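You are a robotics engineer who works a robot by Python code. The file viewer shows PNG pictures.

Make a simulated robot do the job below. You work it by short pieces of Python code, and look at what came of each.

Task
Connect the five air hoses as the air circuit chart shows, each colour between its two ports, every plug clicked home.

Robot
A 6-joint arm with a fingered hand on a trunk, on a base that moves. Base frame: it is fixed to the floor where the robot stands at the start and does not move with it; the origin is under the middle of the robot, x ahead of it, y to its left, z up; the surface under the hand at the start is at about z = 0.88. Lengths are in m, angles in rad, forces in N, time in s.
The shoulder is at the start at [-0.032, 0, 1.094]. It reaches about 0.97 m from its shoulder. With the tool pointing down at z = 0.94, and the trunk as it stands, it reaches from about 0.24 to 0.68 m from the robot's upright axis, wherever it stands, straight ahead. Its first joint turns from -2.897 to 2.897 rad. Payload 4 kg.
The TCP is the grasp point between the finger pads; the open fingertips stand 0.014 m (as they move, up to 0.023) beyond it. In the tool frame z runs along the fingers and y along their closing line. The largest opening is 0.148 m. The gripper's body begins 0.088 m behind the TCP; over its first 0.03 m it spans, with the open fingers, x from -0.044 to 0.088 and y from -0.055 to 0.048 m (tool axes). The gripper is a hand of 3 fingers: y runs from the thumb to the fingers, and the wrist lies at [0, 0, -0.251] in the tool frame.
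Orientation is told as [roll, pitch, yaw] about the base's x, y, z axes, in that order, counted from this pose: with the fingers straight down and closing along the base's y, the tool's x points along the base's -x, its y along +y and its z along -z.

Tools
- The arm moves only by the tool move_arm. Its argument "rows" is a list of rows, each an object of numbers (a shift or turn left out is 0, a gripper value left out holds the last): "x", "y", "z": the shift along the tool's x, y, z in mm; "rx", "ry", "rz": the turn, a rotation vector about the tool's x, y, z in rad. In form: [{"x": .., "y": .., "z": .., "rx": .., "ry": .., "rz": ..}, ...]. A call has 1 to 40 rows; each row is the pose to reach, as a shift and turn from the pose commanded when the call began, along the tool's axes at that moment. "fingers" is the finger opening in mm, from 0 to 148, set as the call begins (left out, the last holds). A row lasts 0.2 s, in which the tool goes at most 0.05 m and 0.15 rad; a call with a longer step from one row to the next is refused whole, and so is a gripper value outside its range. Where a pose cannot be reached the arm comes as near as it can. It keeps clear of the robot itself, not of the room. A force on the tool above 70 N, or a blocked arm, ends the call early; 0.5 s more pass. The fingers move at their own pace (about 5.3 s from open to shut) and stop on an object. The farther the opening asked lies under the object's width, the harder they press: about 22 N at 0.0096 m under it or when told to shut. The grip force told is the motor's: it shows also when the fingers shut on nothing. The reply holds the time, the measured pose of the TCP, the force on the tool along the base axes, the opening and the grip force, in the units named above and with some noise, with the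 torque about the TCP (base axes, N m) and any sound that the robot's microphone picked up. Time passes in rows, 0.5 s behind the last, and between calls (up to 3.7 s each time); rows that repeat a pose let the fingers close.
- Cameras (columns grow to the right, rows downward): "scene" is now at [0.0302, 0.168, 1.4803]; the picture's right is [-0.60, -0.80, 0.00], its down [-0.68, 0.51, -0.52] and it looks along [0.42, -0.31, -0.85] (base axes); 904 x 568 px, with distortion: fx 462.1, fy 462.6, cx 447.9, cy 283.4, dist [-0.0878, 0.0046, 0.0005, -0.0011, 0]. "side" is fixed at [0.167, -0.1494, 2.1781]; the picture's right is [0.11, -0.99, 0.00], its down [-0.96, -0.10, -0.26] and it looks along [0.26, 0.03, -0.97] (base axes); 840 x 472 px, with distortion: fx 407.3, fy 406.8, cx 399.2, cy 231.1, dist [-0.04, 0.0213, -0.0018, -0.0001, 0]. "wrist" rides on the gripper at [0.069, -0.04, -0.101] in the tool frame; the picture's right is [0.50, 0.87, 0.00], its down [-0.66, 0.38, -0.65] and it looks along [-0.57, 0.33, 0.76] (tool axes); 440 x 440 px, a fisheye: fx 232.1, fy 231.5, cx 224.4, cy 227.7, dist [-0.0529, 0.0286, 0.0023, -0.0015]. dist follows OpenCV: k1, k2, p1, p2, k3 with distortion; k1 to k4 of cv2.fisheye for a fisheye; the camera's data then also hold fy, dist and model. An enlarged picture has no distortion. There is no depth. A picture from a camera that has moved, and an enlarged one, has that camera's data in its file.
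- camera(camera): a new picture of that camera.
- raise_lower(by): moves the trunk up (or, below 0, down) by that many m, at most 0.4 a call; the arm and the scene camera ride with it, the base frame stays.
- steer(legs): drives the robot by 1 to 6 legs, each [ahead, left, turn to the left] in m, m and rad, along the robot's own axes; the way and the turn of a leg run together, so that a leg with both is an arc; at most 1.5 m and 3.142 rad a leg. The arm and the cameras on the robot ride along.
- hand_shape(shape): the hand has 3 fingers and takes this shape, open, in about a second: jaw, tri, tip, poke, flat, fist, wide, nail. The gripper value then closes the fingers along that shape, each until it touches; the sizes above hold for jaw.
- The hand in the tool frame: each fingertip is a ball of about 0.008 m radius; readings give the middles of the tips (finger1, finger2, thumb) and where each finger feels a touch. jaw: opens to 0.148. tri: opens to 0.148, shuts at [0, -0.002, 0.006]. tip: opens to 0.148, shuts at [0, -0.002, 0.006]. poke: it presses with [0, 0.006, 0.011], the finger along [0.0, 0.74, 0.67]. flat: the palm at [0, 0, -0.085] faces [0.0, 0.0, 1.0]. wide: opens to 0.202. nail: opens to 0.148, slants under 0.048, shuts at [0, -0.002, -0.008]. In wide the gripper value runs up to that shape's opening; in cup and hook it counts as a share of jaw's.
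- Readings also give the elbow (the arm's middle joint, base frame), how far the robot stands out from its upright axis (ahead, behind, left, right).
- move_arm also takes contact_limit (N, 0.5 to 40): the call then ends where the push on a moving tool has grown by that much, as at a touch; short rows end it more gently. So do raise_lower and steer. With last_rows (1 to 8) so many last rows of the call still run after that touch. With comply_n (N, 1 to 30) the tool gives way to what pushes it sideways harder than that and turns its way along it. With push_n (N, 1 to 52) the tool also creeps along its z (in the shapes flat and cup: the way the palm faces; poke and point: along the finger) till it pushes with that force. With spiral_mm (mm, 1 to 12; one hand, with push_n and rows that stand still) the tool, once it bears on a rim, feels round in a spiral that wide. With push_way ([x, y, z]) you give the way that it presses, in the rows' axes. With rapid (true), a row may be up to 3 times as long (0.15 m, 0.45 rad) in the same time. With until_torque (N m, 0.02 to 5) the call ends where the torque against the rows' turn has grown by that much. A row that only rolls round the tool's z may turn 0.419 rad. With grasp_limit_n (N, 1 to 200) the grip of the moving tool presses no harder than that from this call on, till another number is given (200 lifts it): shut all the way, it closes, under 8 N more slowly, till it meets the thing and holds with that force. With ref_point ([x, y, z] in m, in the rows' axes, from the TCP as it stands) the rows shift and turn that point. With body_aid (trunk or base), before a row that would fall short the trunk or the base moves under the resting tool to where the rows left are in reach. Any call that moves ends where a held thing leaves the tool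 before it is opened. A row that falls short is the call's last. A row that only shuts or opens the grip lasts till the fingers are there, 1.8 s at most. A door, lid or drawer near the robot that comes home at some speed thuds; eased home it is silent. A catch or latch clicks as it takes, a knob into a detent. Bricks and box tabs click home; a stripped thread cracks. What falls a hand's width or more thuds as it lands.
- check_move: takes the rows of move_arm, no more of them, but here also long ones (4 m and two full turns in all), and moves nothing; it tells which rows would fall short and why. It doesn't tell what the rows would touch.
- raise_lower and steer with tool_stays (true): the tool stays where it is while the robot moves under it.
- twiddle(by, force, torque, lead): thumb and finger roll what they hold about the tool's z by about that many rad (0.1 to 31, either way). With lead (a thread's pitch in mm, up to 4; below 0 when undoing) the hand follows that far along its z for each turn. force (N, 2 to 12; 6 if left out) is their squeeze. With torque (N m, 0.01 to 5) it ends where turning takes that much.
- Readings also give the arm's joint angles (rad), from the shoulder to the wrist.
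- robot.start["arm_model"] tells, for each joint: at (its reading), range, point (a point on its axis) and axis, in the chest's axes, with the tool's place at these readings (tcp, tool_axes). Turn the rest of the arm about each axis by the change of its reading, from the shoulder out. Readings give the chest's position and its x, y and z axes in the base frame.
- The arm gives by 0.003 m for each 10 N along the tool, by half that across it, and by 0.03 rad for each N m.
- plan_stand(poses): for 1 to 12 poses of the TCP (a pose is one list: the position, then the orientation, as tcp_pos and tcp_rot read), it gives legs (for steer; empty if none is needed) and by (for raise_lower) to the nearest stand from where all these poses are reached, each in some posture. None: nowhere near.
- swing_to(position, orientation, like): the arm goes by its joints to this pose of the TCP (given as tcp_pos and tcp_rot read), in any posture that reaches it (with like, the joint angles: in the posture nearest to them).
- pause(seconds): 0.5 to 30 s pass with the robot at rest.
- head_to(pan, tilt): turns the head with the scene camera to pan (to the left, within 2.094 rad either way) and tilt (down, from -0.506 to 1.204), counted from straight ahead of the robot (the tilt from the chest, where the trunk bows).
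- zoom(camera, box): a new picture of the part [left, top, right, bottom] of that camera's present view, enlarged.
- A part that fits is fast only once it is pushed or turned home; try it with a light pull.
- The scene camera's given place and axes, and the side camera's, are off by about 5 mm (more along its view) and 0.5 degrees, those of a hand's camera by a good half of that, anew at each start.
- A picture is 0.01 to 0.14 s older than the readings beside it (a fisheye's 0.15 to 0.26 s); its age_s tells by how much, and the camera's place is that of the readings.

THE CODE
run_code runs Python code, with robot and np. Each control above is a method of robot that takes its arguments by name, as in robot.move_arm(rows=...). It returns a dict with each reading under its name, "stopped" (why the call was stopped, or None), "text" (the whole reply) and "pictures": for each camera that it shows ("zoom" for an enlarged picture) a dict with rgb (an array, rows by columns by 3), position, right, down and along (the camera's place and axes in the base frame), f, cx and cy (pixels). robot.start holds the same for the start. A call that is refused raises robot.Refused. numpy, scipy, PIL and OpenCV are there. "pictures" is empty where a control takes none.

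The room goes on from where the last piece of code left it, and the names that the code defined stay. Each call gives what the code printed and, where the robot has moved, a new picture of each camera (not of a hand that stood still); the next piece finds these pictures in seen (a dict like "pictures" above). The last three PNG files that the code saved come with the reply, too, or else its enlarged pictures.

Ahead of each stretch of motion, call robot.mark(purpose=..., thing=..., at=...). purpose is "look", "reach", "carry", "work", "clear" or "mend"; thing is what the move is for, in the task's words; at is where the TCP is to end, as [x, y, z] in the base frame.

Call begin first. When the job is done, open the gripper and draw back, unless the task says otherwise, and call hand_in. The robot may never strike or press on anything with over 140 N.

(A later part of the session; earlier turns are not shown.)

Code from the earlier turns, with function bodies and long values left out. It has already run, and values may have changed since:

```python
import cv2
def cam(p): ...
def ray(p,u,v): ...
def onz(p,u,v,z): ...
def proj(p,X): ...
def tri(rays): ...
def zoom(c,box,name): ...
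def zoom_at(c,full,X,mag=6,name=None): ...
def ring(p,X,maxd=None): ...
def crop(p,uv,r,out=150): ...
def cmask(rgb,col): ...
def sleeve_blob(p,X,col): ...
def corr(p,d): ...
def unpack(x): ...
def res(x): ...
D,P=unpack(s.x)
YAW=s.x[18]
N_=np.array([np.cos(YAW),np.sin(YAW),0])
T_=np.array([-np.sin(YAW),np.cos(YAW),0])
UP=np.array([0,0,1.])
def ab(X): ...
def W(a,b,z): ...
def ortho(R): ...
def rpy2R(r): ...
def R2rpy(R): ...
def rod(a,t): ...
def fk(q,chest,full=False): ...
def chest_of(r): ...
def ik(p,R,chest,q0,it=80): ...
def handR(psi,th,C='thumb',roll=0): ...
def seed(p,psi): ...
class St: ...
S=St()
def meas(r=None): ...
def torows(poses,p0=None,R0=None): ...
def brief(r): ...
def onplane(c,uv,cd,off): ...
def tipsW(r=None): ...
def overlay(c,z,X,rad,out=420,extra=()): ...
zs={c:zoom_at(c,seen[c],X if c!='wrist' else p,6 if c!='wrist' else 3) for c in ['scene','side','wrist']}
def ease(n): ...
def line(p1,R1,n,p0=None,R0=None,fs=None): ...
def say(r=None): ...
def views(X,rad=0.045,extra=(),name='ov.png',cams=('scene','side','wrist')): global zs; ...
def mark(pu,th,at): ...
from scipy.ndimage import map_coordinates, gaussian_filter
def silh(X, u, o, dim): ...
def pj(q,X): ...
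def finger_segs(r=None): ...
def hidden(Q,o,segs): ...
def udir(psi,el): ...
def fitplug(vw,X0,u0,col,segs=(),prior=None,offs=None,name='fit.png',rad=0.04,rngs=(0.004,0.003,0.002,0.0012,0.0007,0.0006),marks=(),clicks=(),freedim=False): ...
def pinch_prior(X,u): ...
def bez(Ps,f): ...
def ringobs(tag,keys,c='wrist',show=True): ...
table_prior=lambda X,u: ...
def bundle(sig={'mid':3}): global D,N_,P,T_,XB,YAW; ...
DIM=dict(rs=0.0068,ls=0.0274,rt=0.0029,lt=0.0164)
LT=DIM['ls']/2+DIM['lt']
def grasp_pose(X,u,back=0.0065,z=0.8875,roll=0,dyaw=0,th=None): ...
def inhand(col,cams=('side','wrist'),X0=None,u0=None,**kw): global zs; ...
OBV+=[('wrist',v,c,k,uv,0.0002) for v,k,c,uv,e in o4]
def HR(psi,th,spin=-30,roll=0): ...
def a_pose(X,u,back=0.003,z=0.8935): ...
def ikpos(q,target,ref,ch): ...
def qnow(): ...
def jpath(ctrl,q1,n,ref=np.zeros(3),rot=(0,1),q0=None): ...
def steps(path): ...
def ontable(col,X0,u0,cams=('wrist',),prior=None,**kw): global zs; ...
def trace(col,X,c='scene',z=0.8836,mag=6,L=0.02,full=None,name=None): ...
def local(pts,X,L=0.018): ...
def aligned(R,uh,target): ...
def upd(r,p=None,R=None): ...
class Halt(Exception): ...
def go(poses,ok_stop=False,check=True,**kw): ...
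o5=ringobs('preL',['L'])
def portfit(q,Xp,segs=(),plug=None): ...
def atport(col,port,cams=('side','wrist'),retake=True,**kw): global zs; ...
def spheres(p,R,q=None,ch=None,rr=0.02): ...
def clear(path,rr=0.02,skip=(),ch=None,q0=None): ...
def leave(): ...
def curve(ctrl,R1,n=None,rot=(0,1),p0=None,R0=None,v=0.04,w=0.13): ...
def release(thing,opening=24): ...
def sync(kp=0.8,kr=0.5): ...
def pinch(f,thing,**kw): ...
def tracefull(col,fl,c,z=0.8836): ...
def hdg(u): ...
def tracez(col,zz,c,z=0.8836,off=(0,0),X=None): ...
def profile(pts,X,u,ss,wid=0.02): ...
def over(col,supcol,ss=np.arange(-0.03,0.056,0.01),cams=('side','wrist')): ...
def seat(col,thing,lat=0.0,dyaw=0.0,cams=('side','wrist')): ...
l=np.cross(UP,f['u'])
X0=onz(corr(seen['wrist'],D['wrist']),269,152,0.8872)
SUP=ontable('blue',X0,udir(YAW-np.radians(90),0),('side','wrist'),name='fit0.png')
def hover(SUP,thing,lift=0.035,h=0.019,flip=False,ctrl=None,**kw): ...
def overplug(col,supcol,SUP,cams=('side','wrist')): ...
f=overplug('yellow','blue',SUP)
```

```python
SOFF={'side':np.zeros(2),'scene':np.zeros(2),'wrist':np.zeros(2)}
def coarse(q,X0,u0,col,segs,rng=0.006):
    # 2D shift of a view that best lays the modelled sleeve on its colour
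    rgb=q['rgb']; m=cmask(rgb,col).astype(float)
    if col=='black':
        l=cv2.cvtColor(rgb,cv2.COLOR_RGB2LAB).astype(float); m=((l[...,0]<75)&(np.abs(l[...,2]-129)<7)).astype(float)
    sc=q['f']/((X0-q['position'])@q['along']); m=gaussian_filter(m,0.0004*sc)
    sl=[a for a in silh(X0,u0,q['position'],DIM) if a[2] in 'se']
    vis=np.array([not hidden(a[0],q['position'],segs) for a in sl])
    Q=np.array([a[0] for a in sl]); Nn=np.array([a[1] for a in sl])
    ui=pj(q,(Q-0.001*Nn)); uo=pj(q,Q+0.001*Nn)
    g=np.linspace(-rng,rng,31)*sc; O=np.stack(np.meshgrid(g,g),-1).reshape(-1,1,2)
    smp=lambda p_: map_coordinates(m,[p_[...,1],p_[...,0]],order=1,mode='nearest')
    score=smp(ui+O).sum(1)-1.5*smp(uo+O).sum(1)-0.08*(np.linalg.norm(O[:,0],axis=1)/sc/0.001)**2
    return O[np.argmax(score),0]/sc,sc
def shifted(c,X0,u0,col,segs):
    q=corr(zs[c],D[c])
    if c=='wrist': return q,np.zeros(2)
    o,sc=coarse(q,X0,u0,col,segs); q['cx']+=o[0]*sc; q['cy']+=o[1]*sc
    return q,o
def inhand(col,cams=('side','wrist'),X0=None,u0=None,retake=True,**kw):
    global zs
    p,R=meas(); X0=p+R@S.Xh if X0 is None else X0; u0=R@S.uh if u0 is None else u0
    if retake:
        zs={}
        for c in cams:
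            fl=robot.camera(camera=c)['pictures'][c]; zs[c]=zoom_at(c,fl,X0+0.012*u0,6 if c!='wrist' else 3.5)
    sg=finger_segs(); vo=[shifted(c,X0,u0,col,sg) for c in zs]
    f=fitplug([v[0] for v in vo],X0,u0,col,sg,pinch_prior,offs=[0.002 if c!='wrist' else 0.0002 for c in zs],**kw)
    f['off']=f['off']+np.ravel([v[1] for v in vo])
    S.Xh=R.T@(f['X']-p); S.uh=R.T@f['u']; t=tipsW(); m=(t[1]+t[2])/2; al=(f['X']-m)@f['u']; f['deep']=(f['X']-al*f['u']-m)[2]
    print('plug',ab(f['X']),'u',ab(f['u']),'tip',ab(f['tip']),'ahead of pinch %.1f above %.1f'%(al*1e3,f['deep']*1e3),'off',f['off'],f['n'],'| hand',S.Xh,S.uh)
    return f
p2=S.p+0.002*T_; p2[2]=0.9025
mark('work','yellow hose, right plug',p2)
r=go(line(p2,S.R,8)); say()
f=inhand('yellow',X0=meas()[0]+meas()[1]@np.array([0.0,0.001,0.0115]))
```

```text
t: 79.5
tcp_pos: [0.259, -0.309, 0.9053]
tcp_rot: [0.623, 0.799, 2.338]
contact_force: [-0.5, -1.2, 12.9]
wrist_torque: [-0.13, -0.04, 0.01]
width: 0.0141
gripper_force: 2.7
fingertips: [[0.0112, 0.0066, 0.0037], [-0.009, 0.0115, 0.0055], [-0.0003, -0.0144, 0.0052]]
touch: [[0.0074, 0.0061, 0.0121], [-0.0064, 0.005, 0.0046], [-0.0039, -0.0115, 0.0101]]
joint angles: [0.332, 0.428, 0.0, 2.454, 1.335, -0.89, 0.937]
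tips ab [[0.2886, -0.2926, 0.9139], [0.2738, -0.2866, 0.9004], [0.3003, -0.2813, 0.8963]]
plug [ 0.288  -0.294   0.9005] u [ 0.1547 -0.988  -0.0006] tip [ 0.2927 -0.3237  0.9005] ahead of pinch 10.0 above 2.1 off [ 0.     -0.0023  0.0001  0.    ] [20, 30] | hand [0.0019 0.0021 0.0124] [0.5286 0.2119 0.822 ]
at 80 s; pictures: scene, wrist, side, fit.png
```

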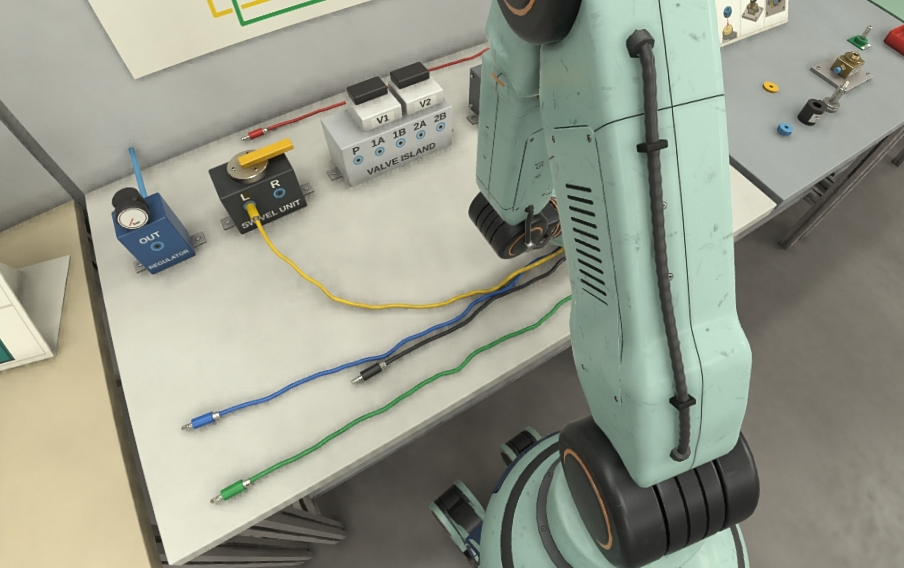

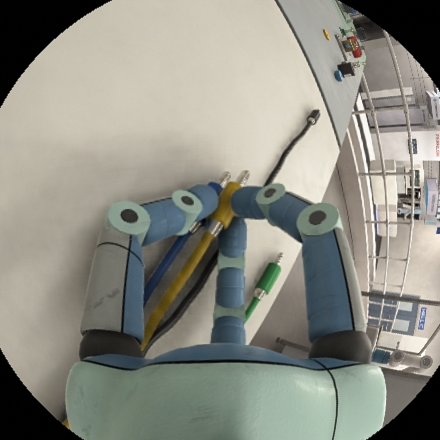

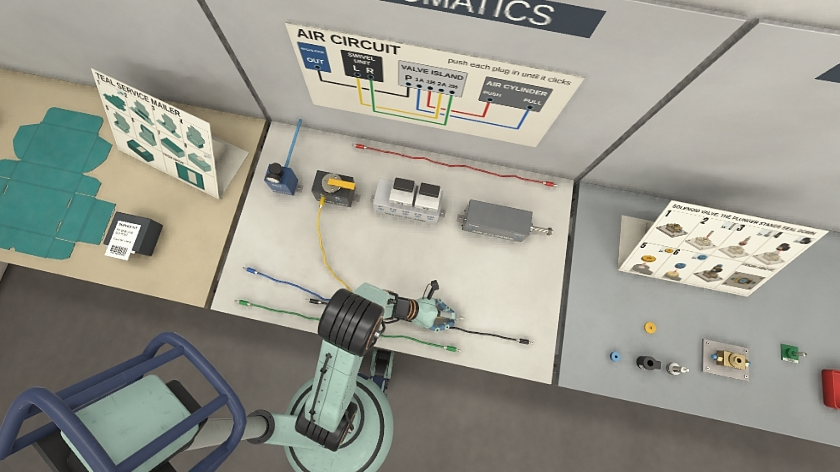

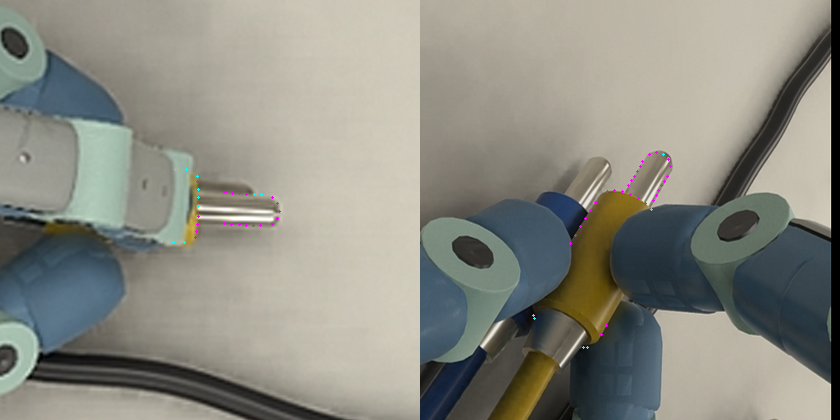

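```python
r=go([(S.p,S.R)],fingers=0,grasp_limit_n=12); say()
mark('carry','yellow hose, right plug',P['2A']-0.05*N_)
r=go(line(S.p+0.025*UP,S.R,4)); say()
f=inhand('yellow',X0=meas()[0]+meas()[1]@np.array([0.0,0.0005,0.0125]),u0=meas()[1]@np.array([0.44,0.19,0.877]))
```

```text
t: 80.2
tcp_pos: [0.2593, -0.309, 0.9056]
tcp_rot: [0.625, 0.801, 2.339]
contact_force: [-0.2, -1.4, 13.6]
mean force: [0.17, -0.85, 12.97]
wrist_torque: [-0.2, -0.07, 0.02]
width: 0.0133
gripper_force: 12.0
fingertips: [[0.0108, 0.0058, 0.0032], [-0.0074, 0.0107, 0.0047], [-0.0002, -0.0127, 0.0044]]
touch: [[0.0085, 0.0047, 0.0134], [-0.0052, 0.0047, 0.0057], [-0.0035, -0.0111, 0.0099]]
joint angles: [0.33, 0.429, 0.0, 2.454, 1.333, -0.892, 0.939]
tips ab [[0.2893, -0.2917, 0.9139], [0.2756, -0.2864, 0.902], [0.2992, -0.2813, 0.8978]]
t: 81.4
tcp_pos: [0.2585, -0.3104, 0.9284]
tcp_rot: [0.621, 0.789, 2.337]
contact_force: [0.4, -0.3, 0.5]
wrist_torque: [0.0, 0.02, -0.01]
width: 0.013
gripper_force: 8.7
fingertips: [[0.0057, 0.0031, 0.002], [-0.0108, 0.0082, 0.0045], [-0.0001, -0.0148, 0.0063]]
touch: [[0.0024, 0.0031, 0.0087], [-0.0073, 0.003, 0.0051], [-0.0026, -0.0101, 0.0056]]
joint angles: [0.339, 0.353, 0.0, 2.461, 1.386, -0.866, 0.846]
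tips ab [[0.2882, -0.289, 0.9326], [0.2752, -0.2852, 0.9215], [0.3004, -0.2835, 0.9187]]
plug [ 0.2876 -0.2932  0.9156] u [ 0.0441 -0.9852 -0.1656] tip [ 0.2889 -0.3228  0.9106] ahead of pinch 9.4 above -3.0 off [ 0.0001 -0.0035  0.      0.    ] [26, 20] | hand [-0.0048 -0.0019  0.0151] [0.3568 0.2403 0.9028]
at 82 s; pictures: scene, wrist, side, fit.png
```

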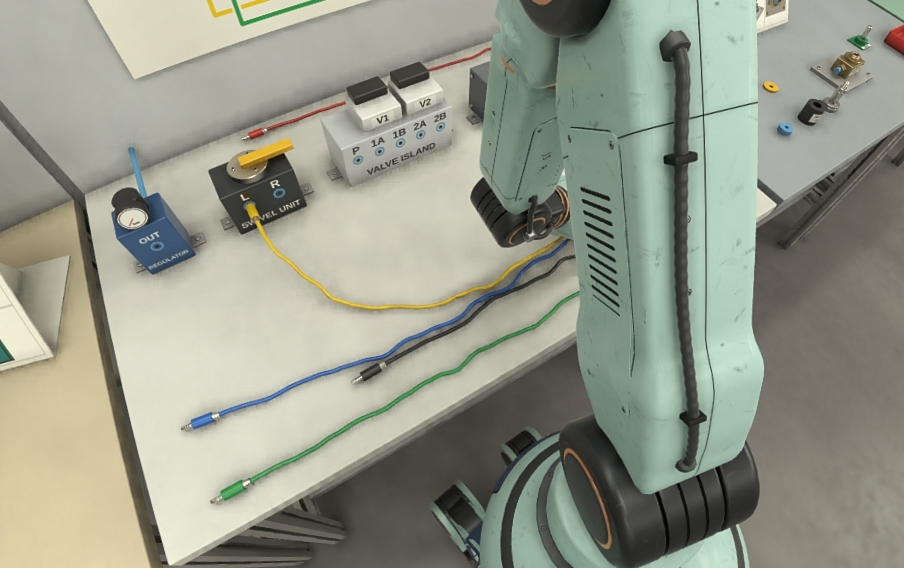

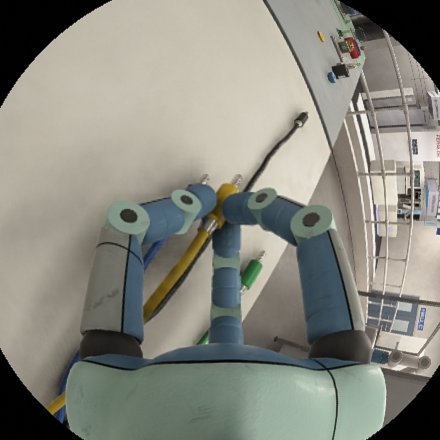

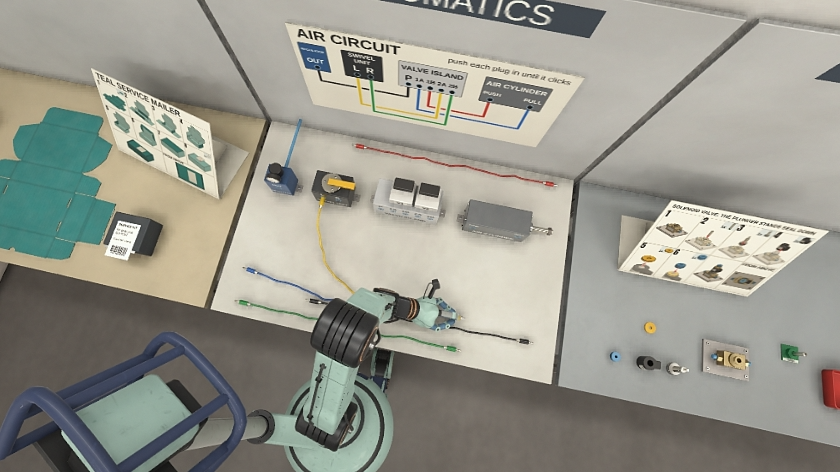

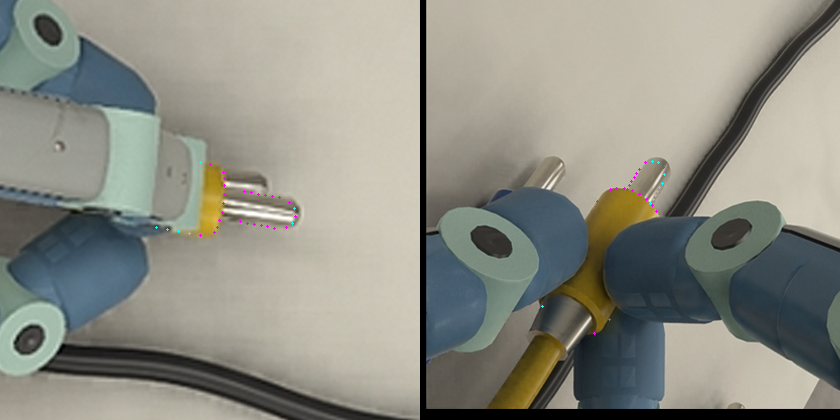

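```python
def untile(f,i,uv):
    M=f['Ms'][i]; return (np.array([uv[0]-420*i,uv[1]])-M[:,2])/M[0,0]
qw=corr(zs['wrist'],D['wrist']); qs_=corr(zs['side'],D['side'])
t1=onz(qw,*untile(f,1,(553,167)),0.8872); t0=onz(qw,*untile(f,1,(537,187)),0.8872)
print(ab(t1),ab(t0),hdg(t1-t0))
sc=qs_['f']/((t1-qs_['position'])@qs_['along'])
print(ab(onz(qs_,*(untile(f,0,(255,187))-f['off'][:2]*sc),0.8872)), 'was',ab(SUP['X']+SUP['u']*(LT-0.003)))
zoom('wrist',[120,150,270,300],'w')
```

```text
[ 0.2959 -0.3164  0.8872] [ 0.2954 -0.3095  0.8872] -85.3
[ 0.2948 -0.318   0.8872] was [ 0.2897 -0.3177  0.8881]
at 82 s; pictures: w.png
```

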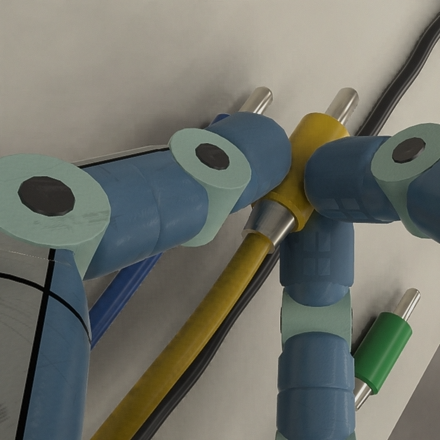

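```python
def regrip(col,thing,dxy,dyaw=0.0,ztouch=0.9135,zlow=0.9050,cams=('side','wrist')):
    p1=S.p+dxy; R1=rod(UP,dyaw)@S.R; p2=p1.copy(); p2[2]=ztouch; p3=p1.copy(); p3[2]=zlow
    mark('work',thing,p3)
    r=go(curve([p1,p2],R1,rot=(0,0.7))); print('rest',r['contact_force'],r['tcp_pos'],r['gripper_force'])
    f=inhand(col,cams,name='fit0.png')
    r=go(line(p3,R1,3,fs=[0.4,0.8,1]),fingers=18,ok_stop=True); say()
    p,R=meas(); f=inhand(col,cams,X0=p+R@np.array([0.0,0.0005,0.0115]),u0=R@np.array([0.497,0.287,0.819]),name='fit1.png')
    return f
def firm(col,thing,at,cams=('side','wrist'),F=12):
    r=go([(S.p,S.R)],fingers=0,grasp_limit_n=F); say()
    mark('carry',thing,at)
    r=go(line(S.p+0.02*UP,S.R,3)); say()
    p,R=meas(); return inhand(col,cams,X0=p+R@np.array([0.001,0.0008,0.012]),u0=R@np.array([0.42,0.23,0.878]))
sync()
f=regrip('yellow','yellow hose, right plug',0.0055*N_+0.002*T_,0.035)
```

```text
sync mm [1.  0.  0.9] [-0.    -0.001 -0.001]
rest [-0.2, -0.8, -0.5] [0.2643, -0.3071, 0.9116] 8.6
plug [ 0.2941 -0.2887  0.9036] u [ 0.1007 -0.9911 -0.0875] tip [ 0.2971 -0.3185  0.9009] ahead of pinch 8.3 above 0.9 off [ 0.0018 -0.0015  0.     -0.    ] [25, 28] | hand [-0.0012 -0.0008  0.012 ] [0.4273 0.2545 0.8676]
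t: 84.0
tcp_pos: [0.2638, -0.3084, 0.9048]
tcp_rot: [0.625, 0.798, 2.372]
contact_force: [0.3, 2.7, 7.2]
wrist_torque: [-0.1, -0.03, 0.01]
width: 0.017
gripper_force: 0.1
fingertips: [[0.0128, 0.0071, 0.004], [-0.0135, 0.0089, 0.0061], [0.0006, -0.0176, 0.0062]]
touch: [[0.0091, 0.0058, 0.0119], -, -]
joint angles: [0.33, 0.428, 0.0, 2.456, 1.302, -0.887, 0.942]
tips ab [[0.2941, -0.2926, 0.9146], [0.2785, -0.2836, 0.8953], [0.3082, -0.2799, 0.8945]]
plug [ 0.2937 -0.2931  0.9002] u [ 0.1102 -0.9939  0.0052] tip [ 0.297  -0.323   0.9004] ahead of pinch 11.4 above 5.2 off [ 0.0001 -0.0021  0.0001  0.    ] [29, 32] | hand [0.0025 0.0018 0.0125] [0.4957 0.2823 0.8213]
at 84 s; pictures: scene, wrist, side, fit0.png, fit1.png
```

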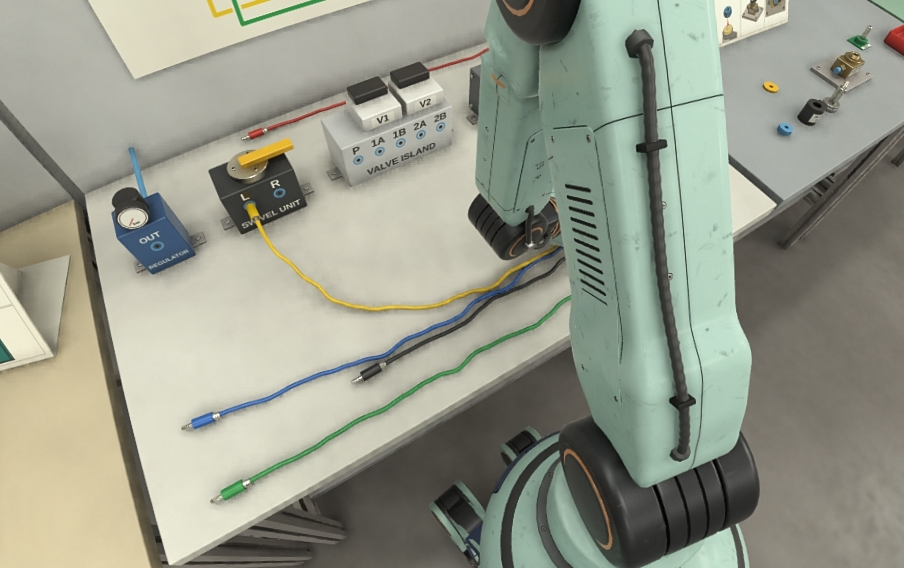

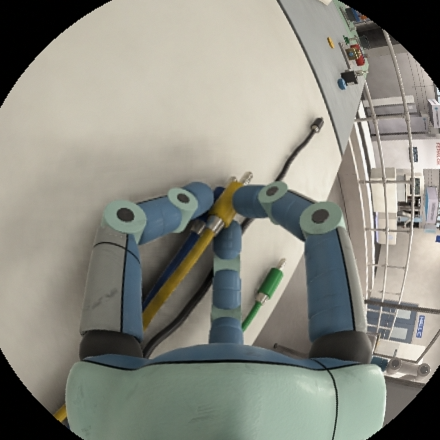

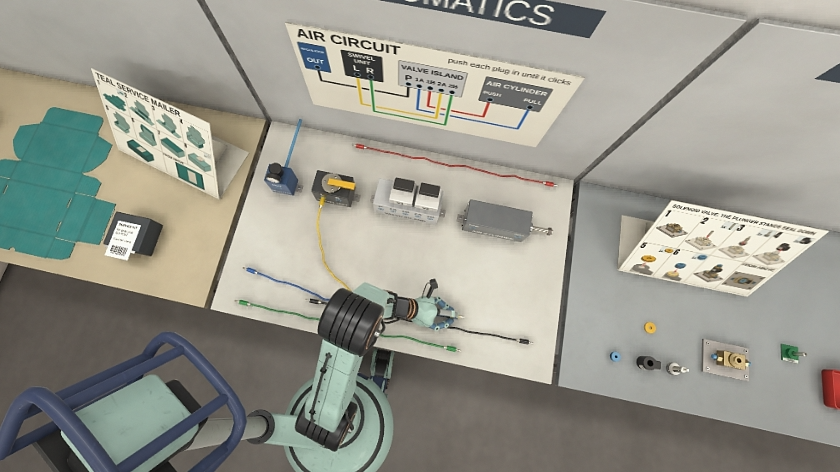

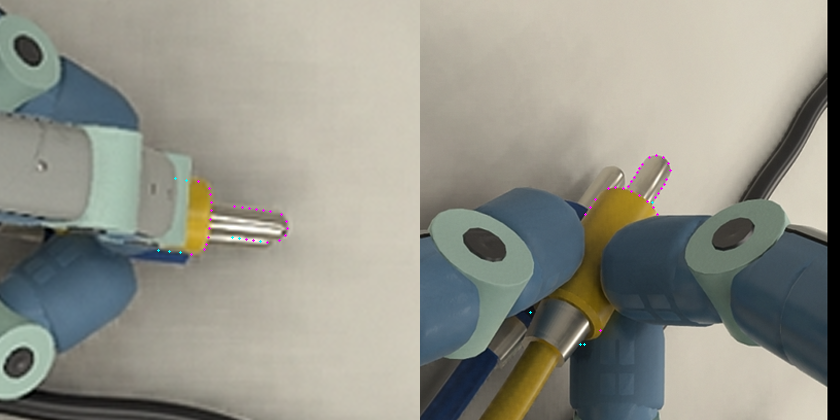

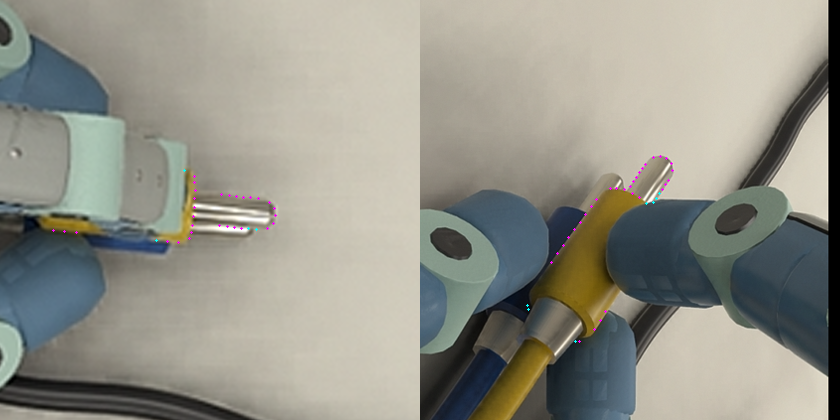

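```python
f=firm('yellow','yellow hose, right plug',P['2A']-0.05*N_)
```

```text
t: 86.3
tcp_pos: [0.2642, -0.3087, 0.9042]
tcp_rot: [0.625, 0.798, 2.372]
contact_force: [-0.5, -0.9, 5.4]
mean force: [0.08, 0.42, 7.06]
wrist_torque: [-0.14, -0.02, 0.05]
width: 0.0138
gripper_force: 9.9
fingertips: [[0.0123, 0.0077, 0.0045], [-0.0109, 0.0079, 0.0048], [0.0005, -0.0132, 0.0049]]
touch: [[0.0095, 0.0071, 0.012], [-0.0066, 0.004, 0.0047], [-0.0011, -0.0073, 0.0035]]
joint angles: [0.332, 0.429, 0.0, 2.456, 1.3, -0.888, 0.944]
tips ab [[0.2938, -0.2933, 0.9136], [0.281, -0.2835, 0.8969], [0.3048, -0.2807, 0.8964]]
t: 87.3
tcp_pos: [0.2642, -0.3081, 0.9221]
tcp_rot: [0.619, 0.793, 2.368]
contact_force: [0.1, 0.6, -1.0]
wrist_torque: [0.01, 0.01, 0.01]
width: 0.0144
gripper_force: 8.2
fingertips: [[0.0113, 0.006, 0.004], [-0.0109, 0.0079, 0.0048], [0.0005, -0.0132, 0.0049]]
touch: [[0.0053, 0.004, 0.0086], [-0.0073, 0.0047, 0.0041], [-0.0016, -0.008, 0.0043]]
joint angles: [0.335, 0.368, 0.0, 2.464, 1.34, -0.867, 0.876]
tips ab [[0.2946, -0.2913, 0.9303], [0.281, -0.2829, 0.9148], [0.3048, -0.28, 0.9143]]
plug [ 0.2931 -0.2901  0.9168] u [ 0.1074 -0.9795 -0.1704] tip [ 0.2963 -0.3196  0.9117] ahead of pinch 8.1 above 3.7 off [ 0.0015 -0.0022  0.      0.    ] [28, 26] | hand [0.0004 0.0014 0.0106] [0.3672 0.2106 0.906 ]
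at 87 s; pictures: scene, wrist, side, fit.png
```

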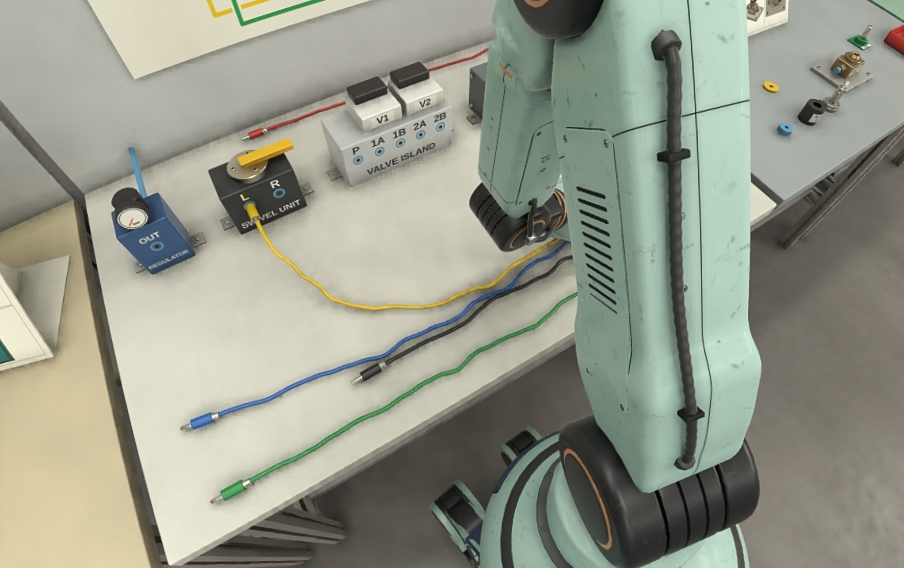

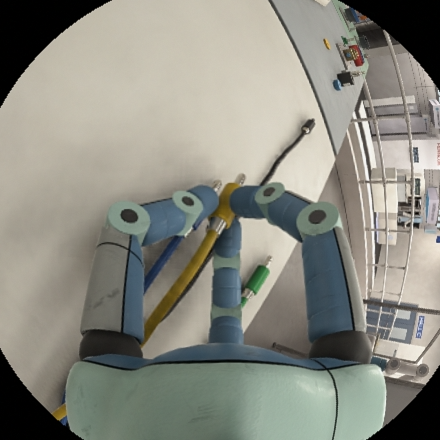

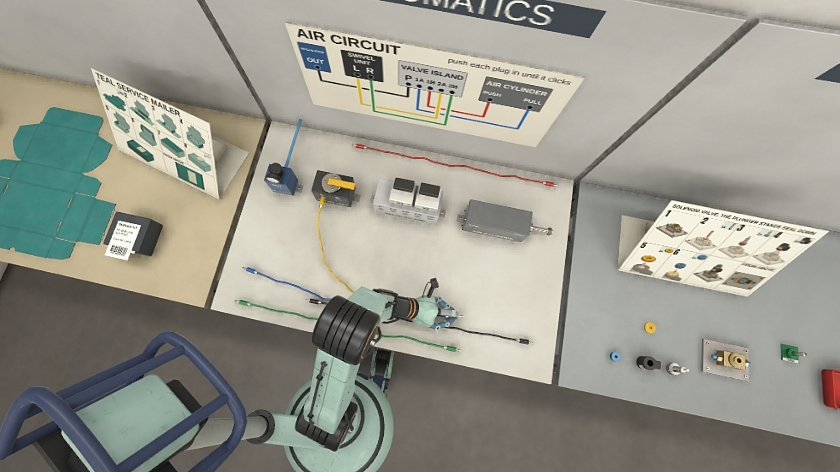

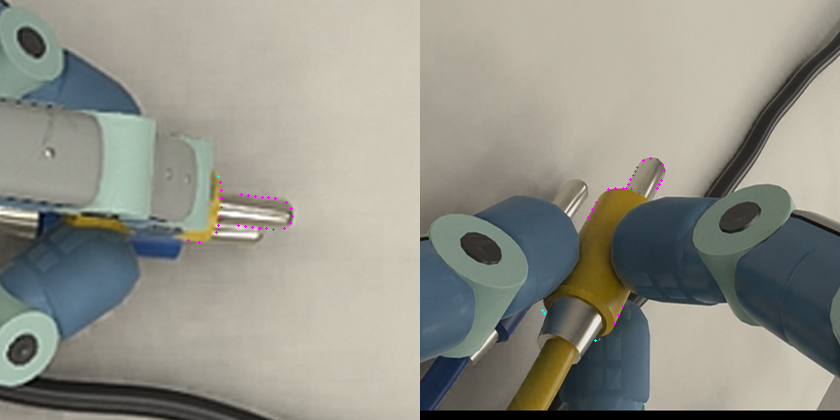

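```python
def to_port(port,ctrl,thing,rot=(0.15,0.97),stand=0.012,dry=False,**kw):
    Ri=aligned(HR(YAW,60,0),S.uh,N_); pe=P[port]-stand*N_-Ri@(S.Xh+LT*S.uh)
    path=curve(list(ctrl)+[pe-0.04*N_,pe],Ri,rot=rot,**kw); clear(path,rr=0.013)
    if dry: return path
    mark('carry',thing,pe); r=go(path); say(); sync(); return r
sync()
to_port('2A',[S.p+0.03*UP+0.04*N_,W(0.43,-0.27,0.95),W(0.48,-0.15,0.945)],'yellow hose, right plug',v=0.03)
f=inhand('yellow',name=None); f=atport('yellow','2A')
```

```text
sync mm [ 0.2  0.8 -2.9] [-0.001  0.001  0.004]
clear {'table': (0.026, 'f20', 0)} steps [0.021 0.128] 
 q min [ 0.27  0.33  0.    2.35 -0.39 -1.    0.75] max [ 0.43  0.47  0.    2.48  1.42 -0.83  1.19]
t: 91.9
tcp_pos: [0.5083, -0.1683, 0.9376]
tcp_rot: [0.819, 0.901, -2.301]
contact_force: [-0.4, -0.8, 0.0]
wrist_torque: [-0.01, -0.02, 0.0]
width: 0.0134
gripper_force: 8.1
fingertips: [[0.0103, 0.0044, 0.0035], [-0.011, 0.0074, 0.0054], [-0.0008, -0.0145, 0.0061]]
touch: [[0.005, 0.0026, 0.0073], [-0.0069, 0.0047, 0.0054], [-0.0001, -0.0083, 0.005]]
joint angles: [0.433, 0.473, 0.0, 2.347, -0.393, -0.99, 1.189]
tips ab [[0.5302, -0.1164, 0.9462], [0.5248, -0.1297, 0.93], [0.5245, -0.1056, 0.9278]]
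sync mm [-0.8 -0.3 -0.7] [ 0.002 -0.    -0.002]
plug [ 0.532  -0.1195  0.9339] u [ 0.9984 -0.0317 -0.0466] tip [ 0.562  -0.1205  0.9325] ahead of pinch 7.2 above 5.3 off [-0.0004 -0.0018  0.0001  0.0001] [24, 19] | hand [-0.0003  0.0019  0.0103] [0.3139 0.2185 0.924 ]
side ring offset mm [ 0.16 -0.04  0.09] 58
wrist ring offset mm [ 0.25  2.05 -0.12] 60
tip-port mm [-11.3  -0.6  -1.9] u [ 1.      0.0056 -0.0037] sd [0.0002 0.0002 0.0003 0.0071 0.0092] [24, 27] off [-0. -0. -0. -0.]
at 92 s; pictures: scene, wrist, side, fit.png
```

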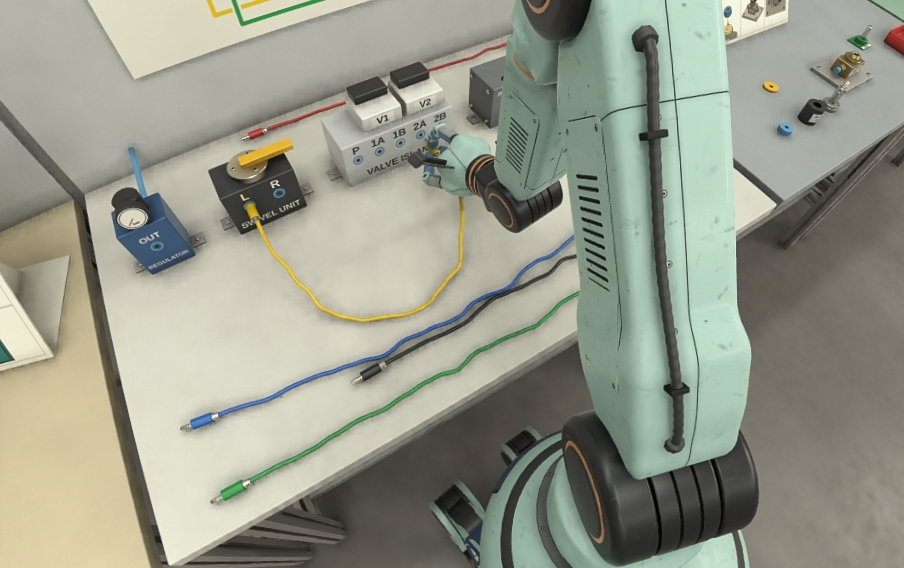

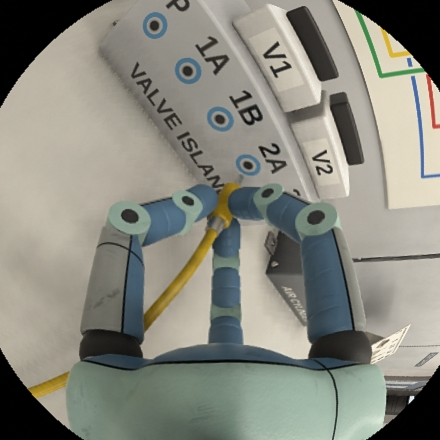

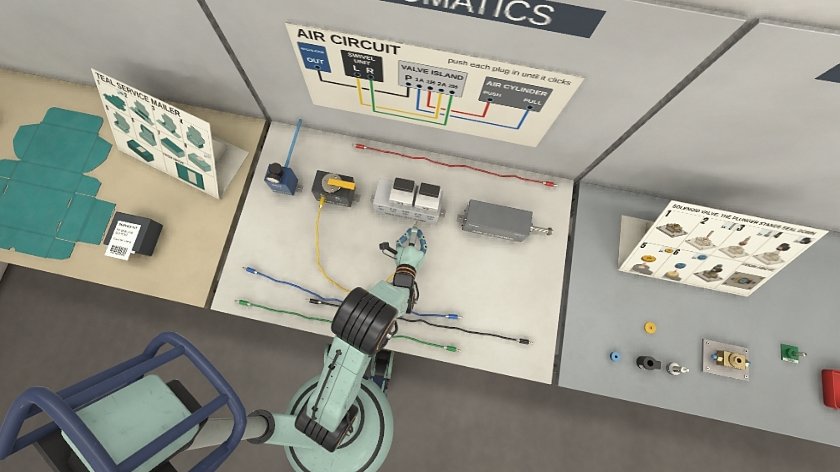

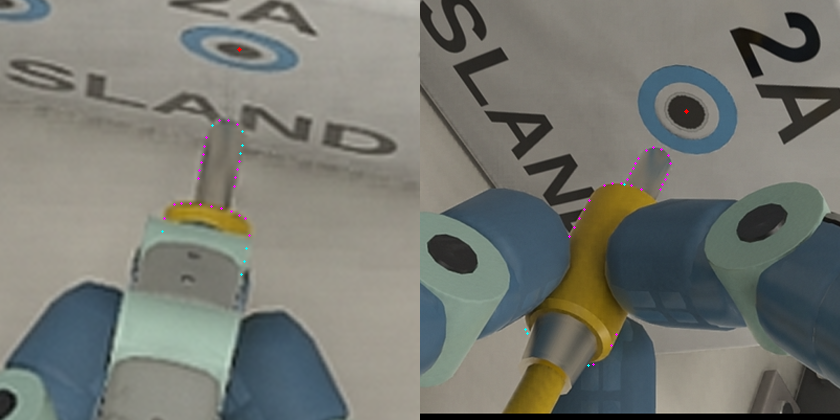

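```python
def addrings(tag,keys):
    full=robot.camera(camera='wrist')['pictures']['wrist']
    for k in keys:
        z=zoom_at('wrist',full,P[k],4); q=corr(z,D['wrist']); q2,o,n=portfit(q,P[k],finger_segs()); print(k,np.round(o*1000,2),n)
        if n>45: OBV.append(('wrist',tag,cam(z),k,pj(q2,P[k])[0],0.0002))
addrings('pre2A',['P','1A','1B','2A'])
def insert(f,col,port):
    d=ab(f['tip']-P[port]); R0=S.R.copy(); pface=S.p-d[1]*T_-d[2]*UP-d[0]*N_; S.pface=pface
    mark('work','%s hose plug into port %s'%(col,port),pface+0.0164*N_)
    r=go([(pface+N_*x,R0) for x in (-0.008,-0.004,-0.0015,0.001,0.0035,0.007,0.011)],contact_limit=6,ok_stop=True)
    print('entered',r['contact_force'],r['stopped'],'depth',(meas()[0]-pface)@N_)
    if r['stopped']: say(); raise Halt('resistance at the mouth')
    press(col,port)
def press(col,port,xs=(0.014,0.017,0.020,0.022,0.0235)):
    pface=S.pface; R0=S.R.copy()
    r=go([(pface+N_*x,R0) for x in xs],contact_limit=28,grasp_limit_n=20,ok_stop=True); say(); dep=(meas()[0]-pface)@N_; print('depth',dep)
    if 'snap' not in r['text'] and 'click' not in r['text']: raise Halt('no click')
    r=go([(pface+N_*(dep+x),R0) for x in (0.0,-0.003,-0.0048)],ok_stop=True)
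    print('pull',ab(np.array(r['contact_force'])),'depth',(meas()[0]-pface)@N_,r['stopped'])
    if np.array(r['contact_force'])@N_<2.5: raise Halt('pull weak')
insert(f,'yellow','2A')
f=atport('yellow','2A')
```

```text
P [ 0.44  2.76 -0.27] 46
1A [ 0.28  2.32 -0.23] 60
1B [ 0.2   2.06 -0.19] 60
2A [ 0.23  2.03 -0.14] 60
entered [-5.1, 0.3, 0.5] None depth 0.008988734610144999
t: 95.4
tcp_pos: [0.5373, -0.1706, 0.9426]
tcp_rot: [0.824, 0.904, -2.299]
contact_force: [-14.9, 0.1, 2.8]
wrist_torque: [-0.01, -0.12, 0.0]
width: 0.0145
gripper_force: 20.4
fingertips: [[0.0078, 0.0039, 0.002], [-0.0117, 0.0065, 0.0045], [0.0, -0.0131, 0.0042]]
touch: [[0.0044, 0.003, 0.0085], [-0.0072, 0.0035, 0.0047], [-0.0021, -0.009, 0.0036]]
joint angles: [0.403, 0.492, 0.0, 2.255, -0.377, -0.918, 1.211]
heard: snap
tips ab [[0.5569, -0.1167, 0.9497], [0.5526, -0.1287, 0.9345], [0.5525, -0.1059, 0.9349]]
depth 0.01762746616511337
pull [ 4.5273 -0.0575  1.3   ] depth 0.01827349041276551 None
side ring offset mm [-1.78  2.17 -0.27] 34
wrist ring offset mm [0.59 2.27 0.06] 25
tip-port mm [19.4 -1.1 -4.3] u [ 0.9959  0.023  -0.0873] sd [0.0002 0.0002 0.0004 0.0104 0.0203] [18, 12] off [-0. -0. -0.  0.]
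at 96 s; pictures: scene, wrist, side, fit.png
```

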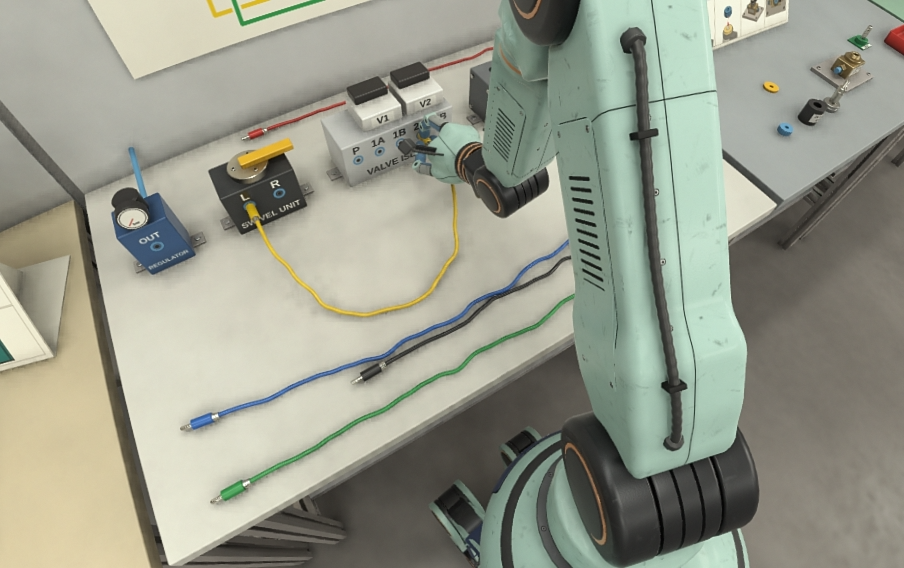

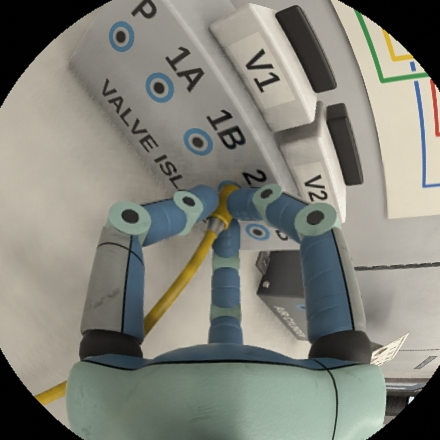

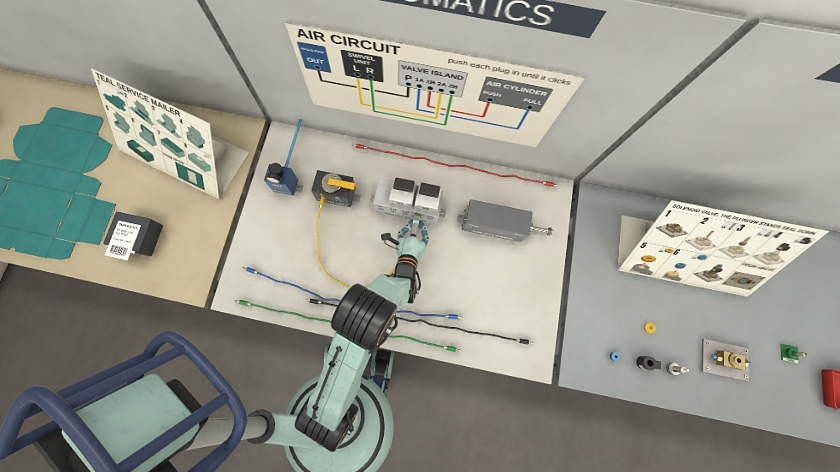

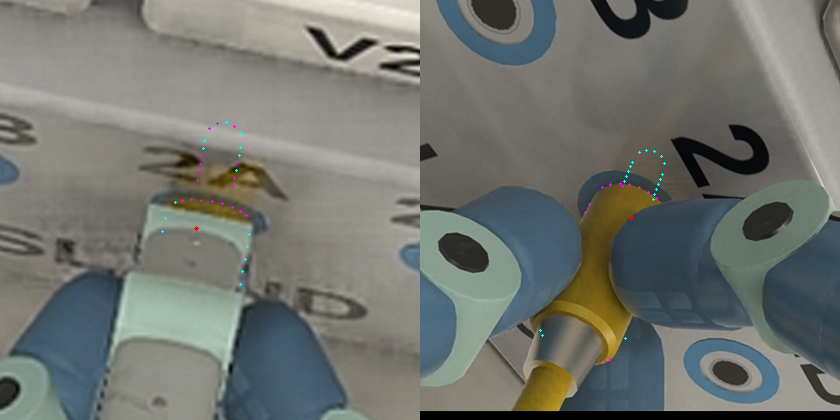

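```python
OBV+=[('wrist',v,c,k,uv,0.0003) for v,k,c,uv,e in o5]
bundle()
def findplug(col,X0,u0,cams=('side',),name='fit.png'):
    global zs
    zs={}; fls={c:robot.camera(camera=c)['pictures'][c] for c in cams}
    z=zoom_at(cams[0],fls[cams[0]],X0,6 if cams[0]!='wrist' else 3); q=corr(z,D[cams[0]]); b=sleeve_blob(q,X0,col)
    if b is not None:
        X0=onz(q,*b[0],0.8872); vv,uu=np.nonzero(b[2]); pts=np.array([onz(q,a,c,0.8872) for a,c in zip(uu[::15],vv[::15])])
        u=np.linalg.svd(pts-pts.mean(0),full_matrices=False)[2][0]
        if cams[0]=='side': u0=u*np.sign(u@u0)
    return ontable(col,X0,u0,cams,name=name)
PLUG=findplug('blue',W(0.293,-0.29,0.8872),-T_,name='fit0.png')
def reach(col,PLUG,thing,ctrl,th=55,rot=(0.05,0.95),dyaw=0,cams=('wrist',),**kw):
    pg,Rg=grasp_pose(PLUG['X'],PLUG['u'],back=0.007,z=0.8880,th=np.radians(th),dyaw=dyaw)
    path=curve(list(ctrl)+[pg+0.06*UP,pg+0.012*UP],Rg,rot=rot,**kw); clear(path)
    mark('reach',thing,pg); r=go(path); say(); sync()
    return ontable(col,PLUG['X'],PLUG['u'],cams)
r=release('yellow hose plug in port 2A'); sync()
f=reach('blue',PLUG,'blue hose, right plug',[S.p+0.02*UP-0.02*N_,W(0.47,-0.28,0.99)],th=47,rot=(0,0.8))
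```

```text
32.76877355717753 {'scene': array([ 0.0066,  0.0038, -0.0057, -0.004 , -0.0023, -0.0002]), 'side': array([-0.0011, -0.0026,  0.0037,  0.0014,  0.0073, -0.0062]), 'wrist': array([-0.0012, -0.0005, -0.0016,  0.0024,  0.0004, -0.001 ])} [0.0006 0.0006 0.0007 0.0018 0.0015 0.0015]
[-0.0991  0.5744  0.9348  0.8881  0.3418  0.1918  0.1418  0.0018 -0.0382 -0.0782 -0.1183 -0.1583 -0.2966 -0.4409] [0.0016 0.0005 0.0007 0.0006 0.0009 0.0009]
{'atL': array([-0.0002,  0.0003,  0.0005, -0.0008,  0.0002, -0.0007]), 'grip2': array([ 0.0002,  0.0004,  0.0001, -0.0008,  0.0002,  0.0005]), 'mid': array([-0.0006,  0.0008, -0.0031,  0.0026,  0.0037, -0.0123]), 'pre': array([ 0.0001,  0.0002,  0.0002, -0.0008, -0.    ,  0.0007]), 'pre2A': array([-0.    , -0.0005, -0.0003,  0.0009, -0.0003,  0.0003]), 'preL': array([-0.0001, -0.0003, -0.0001,  0.0005, -0.0002, -0.0001]), 'start': array([ 0.0001, -0.0002, -0.0001,  0.0013, -0.0002,  0.0004])}
on table [ 0.2924 -0.2893  0.8872] [ 0.132  -0.9912  0.0049] [0.0001 0.0001] [44]
sync mm [ 0.4 -1.3  0.3] [-0.001 -0.001  0.001]
clear {'valve': (0.0277, 'f10', 0), 'table': (0.0083, 'thumb0', 21)} steps [0.022 0.125] 
 q min [ 0.31  0.22  0.    2.33 -0.4  -0.87  0.51] max [ 0.42  0.37  0.    2.46  1.53 -0.61  1.24]
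t: 102.7
tcp_pos: [0.2626, -0.3115, 0.9097]
tcp_rot: [0.496, 0.686, 2.307]
contact_force: [0.0, 0.4, -0.1]
wrist_torque: [0.02, 0.02, -0.02]
width: 0.023
gripper_force: 0.0
fingertips: [[0.0171, 0.0086, 0.0065], [-0.0174, 0.0105, 0.006], [-0.0002, -0.0195, 0.0059]]
joint angles: [0.415, 0.325, 0.0, 2.454, 1.333, -0.689, 0.775]
tips ab [[0.2956, -0.3015, 0.9193], [0.2742, -0.284, 0.8985], [0.3084, -0.2794, 0.8984]]
sync mm [ 0.5 -0.3  0.9] [-0.004  0.    -0.   ]
on table [ 0.2933 -0.2864  0.8872] [ 0.1275 -0.9918  0.003 ] [-0. -0.] [31]
at 103 s; pictures: scene, wrist, side, fit0.png, fit.png
```

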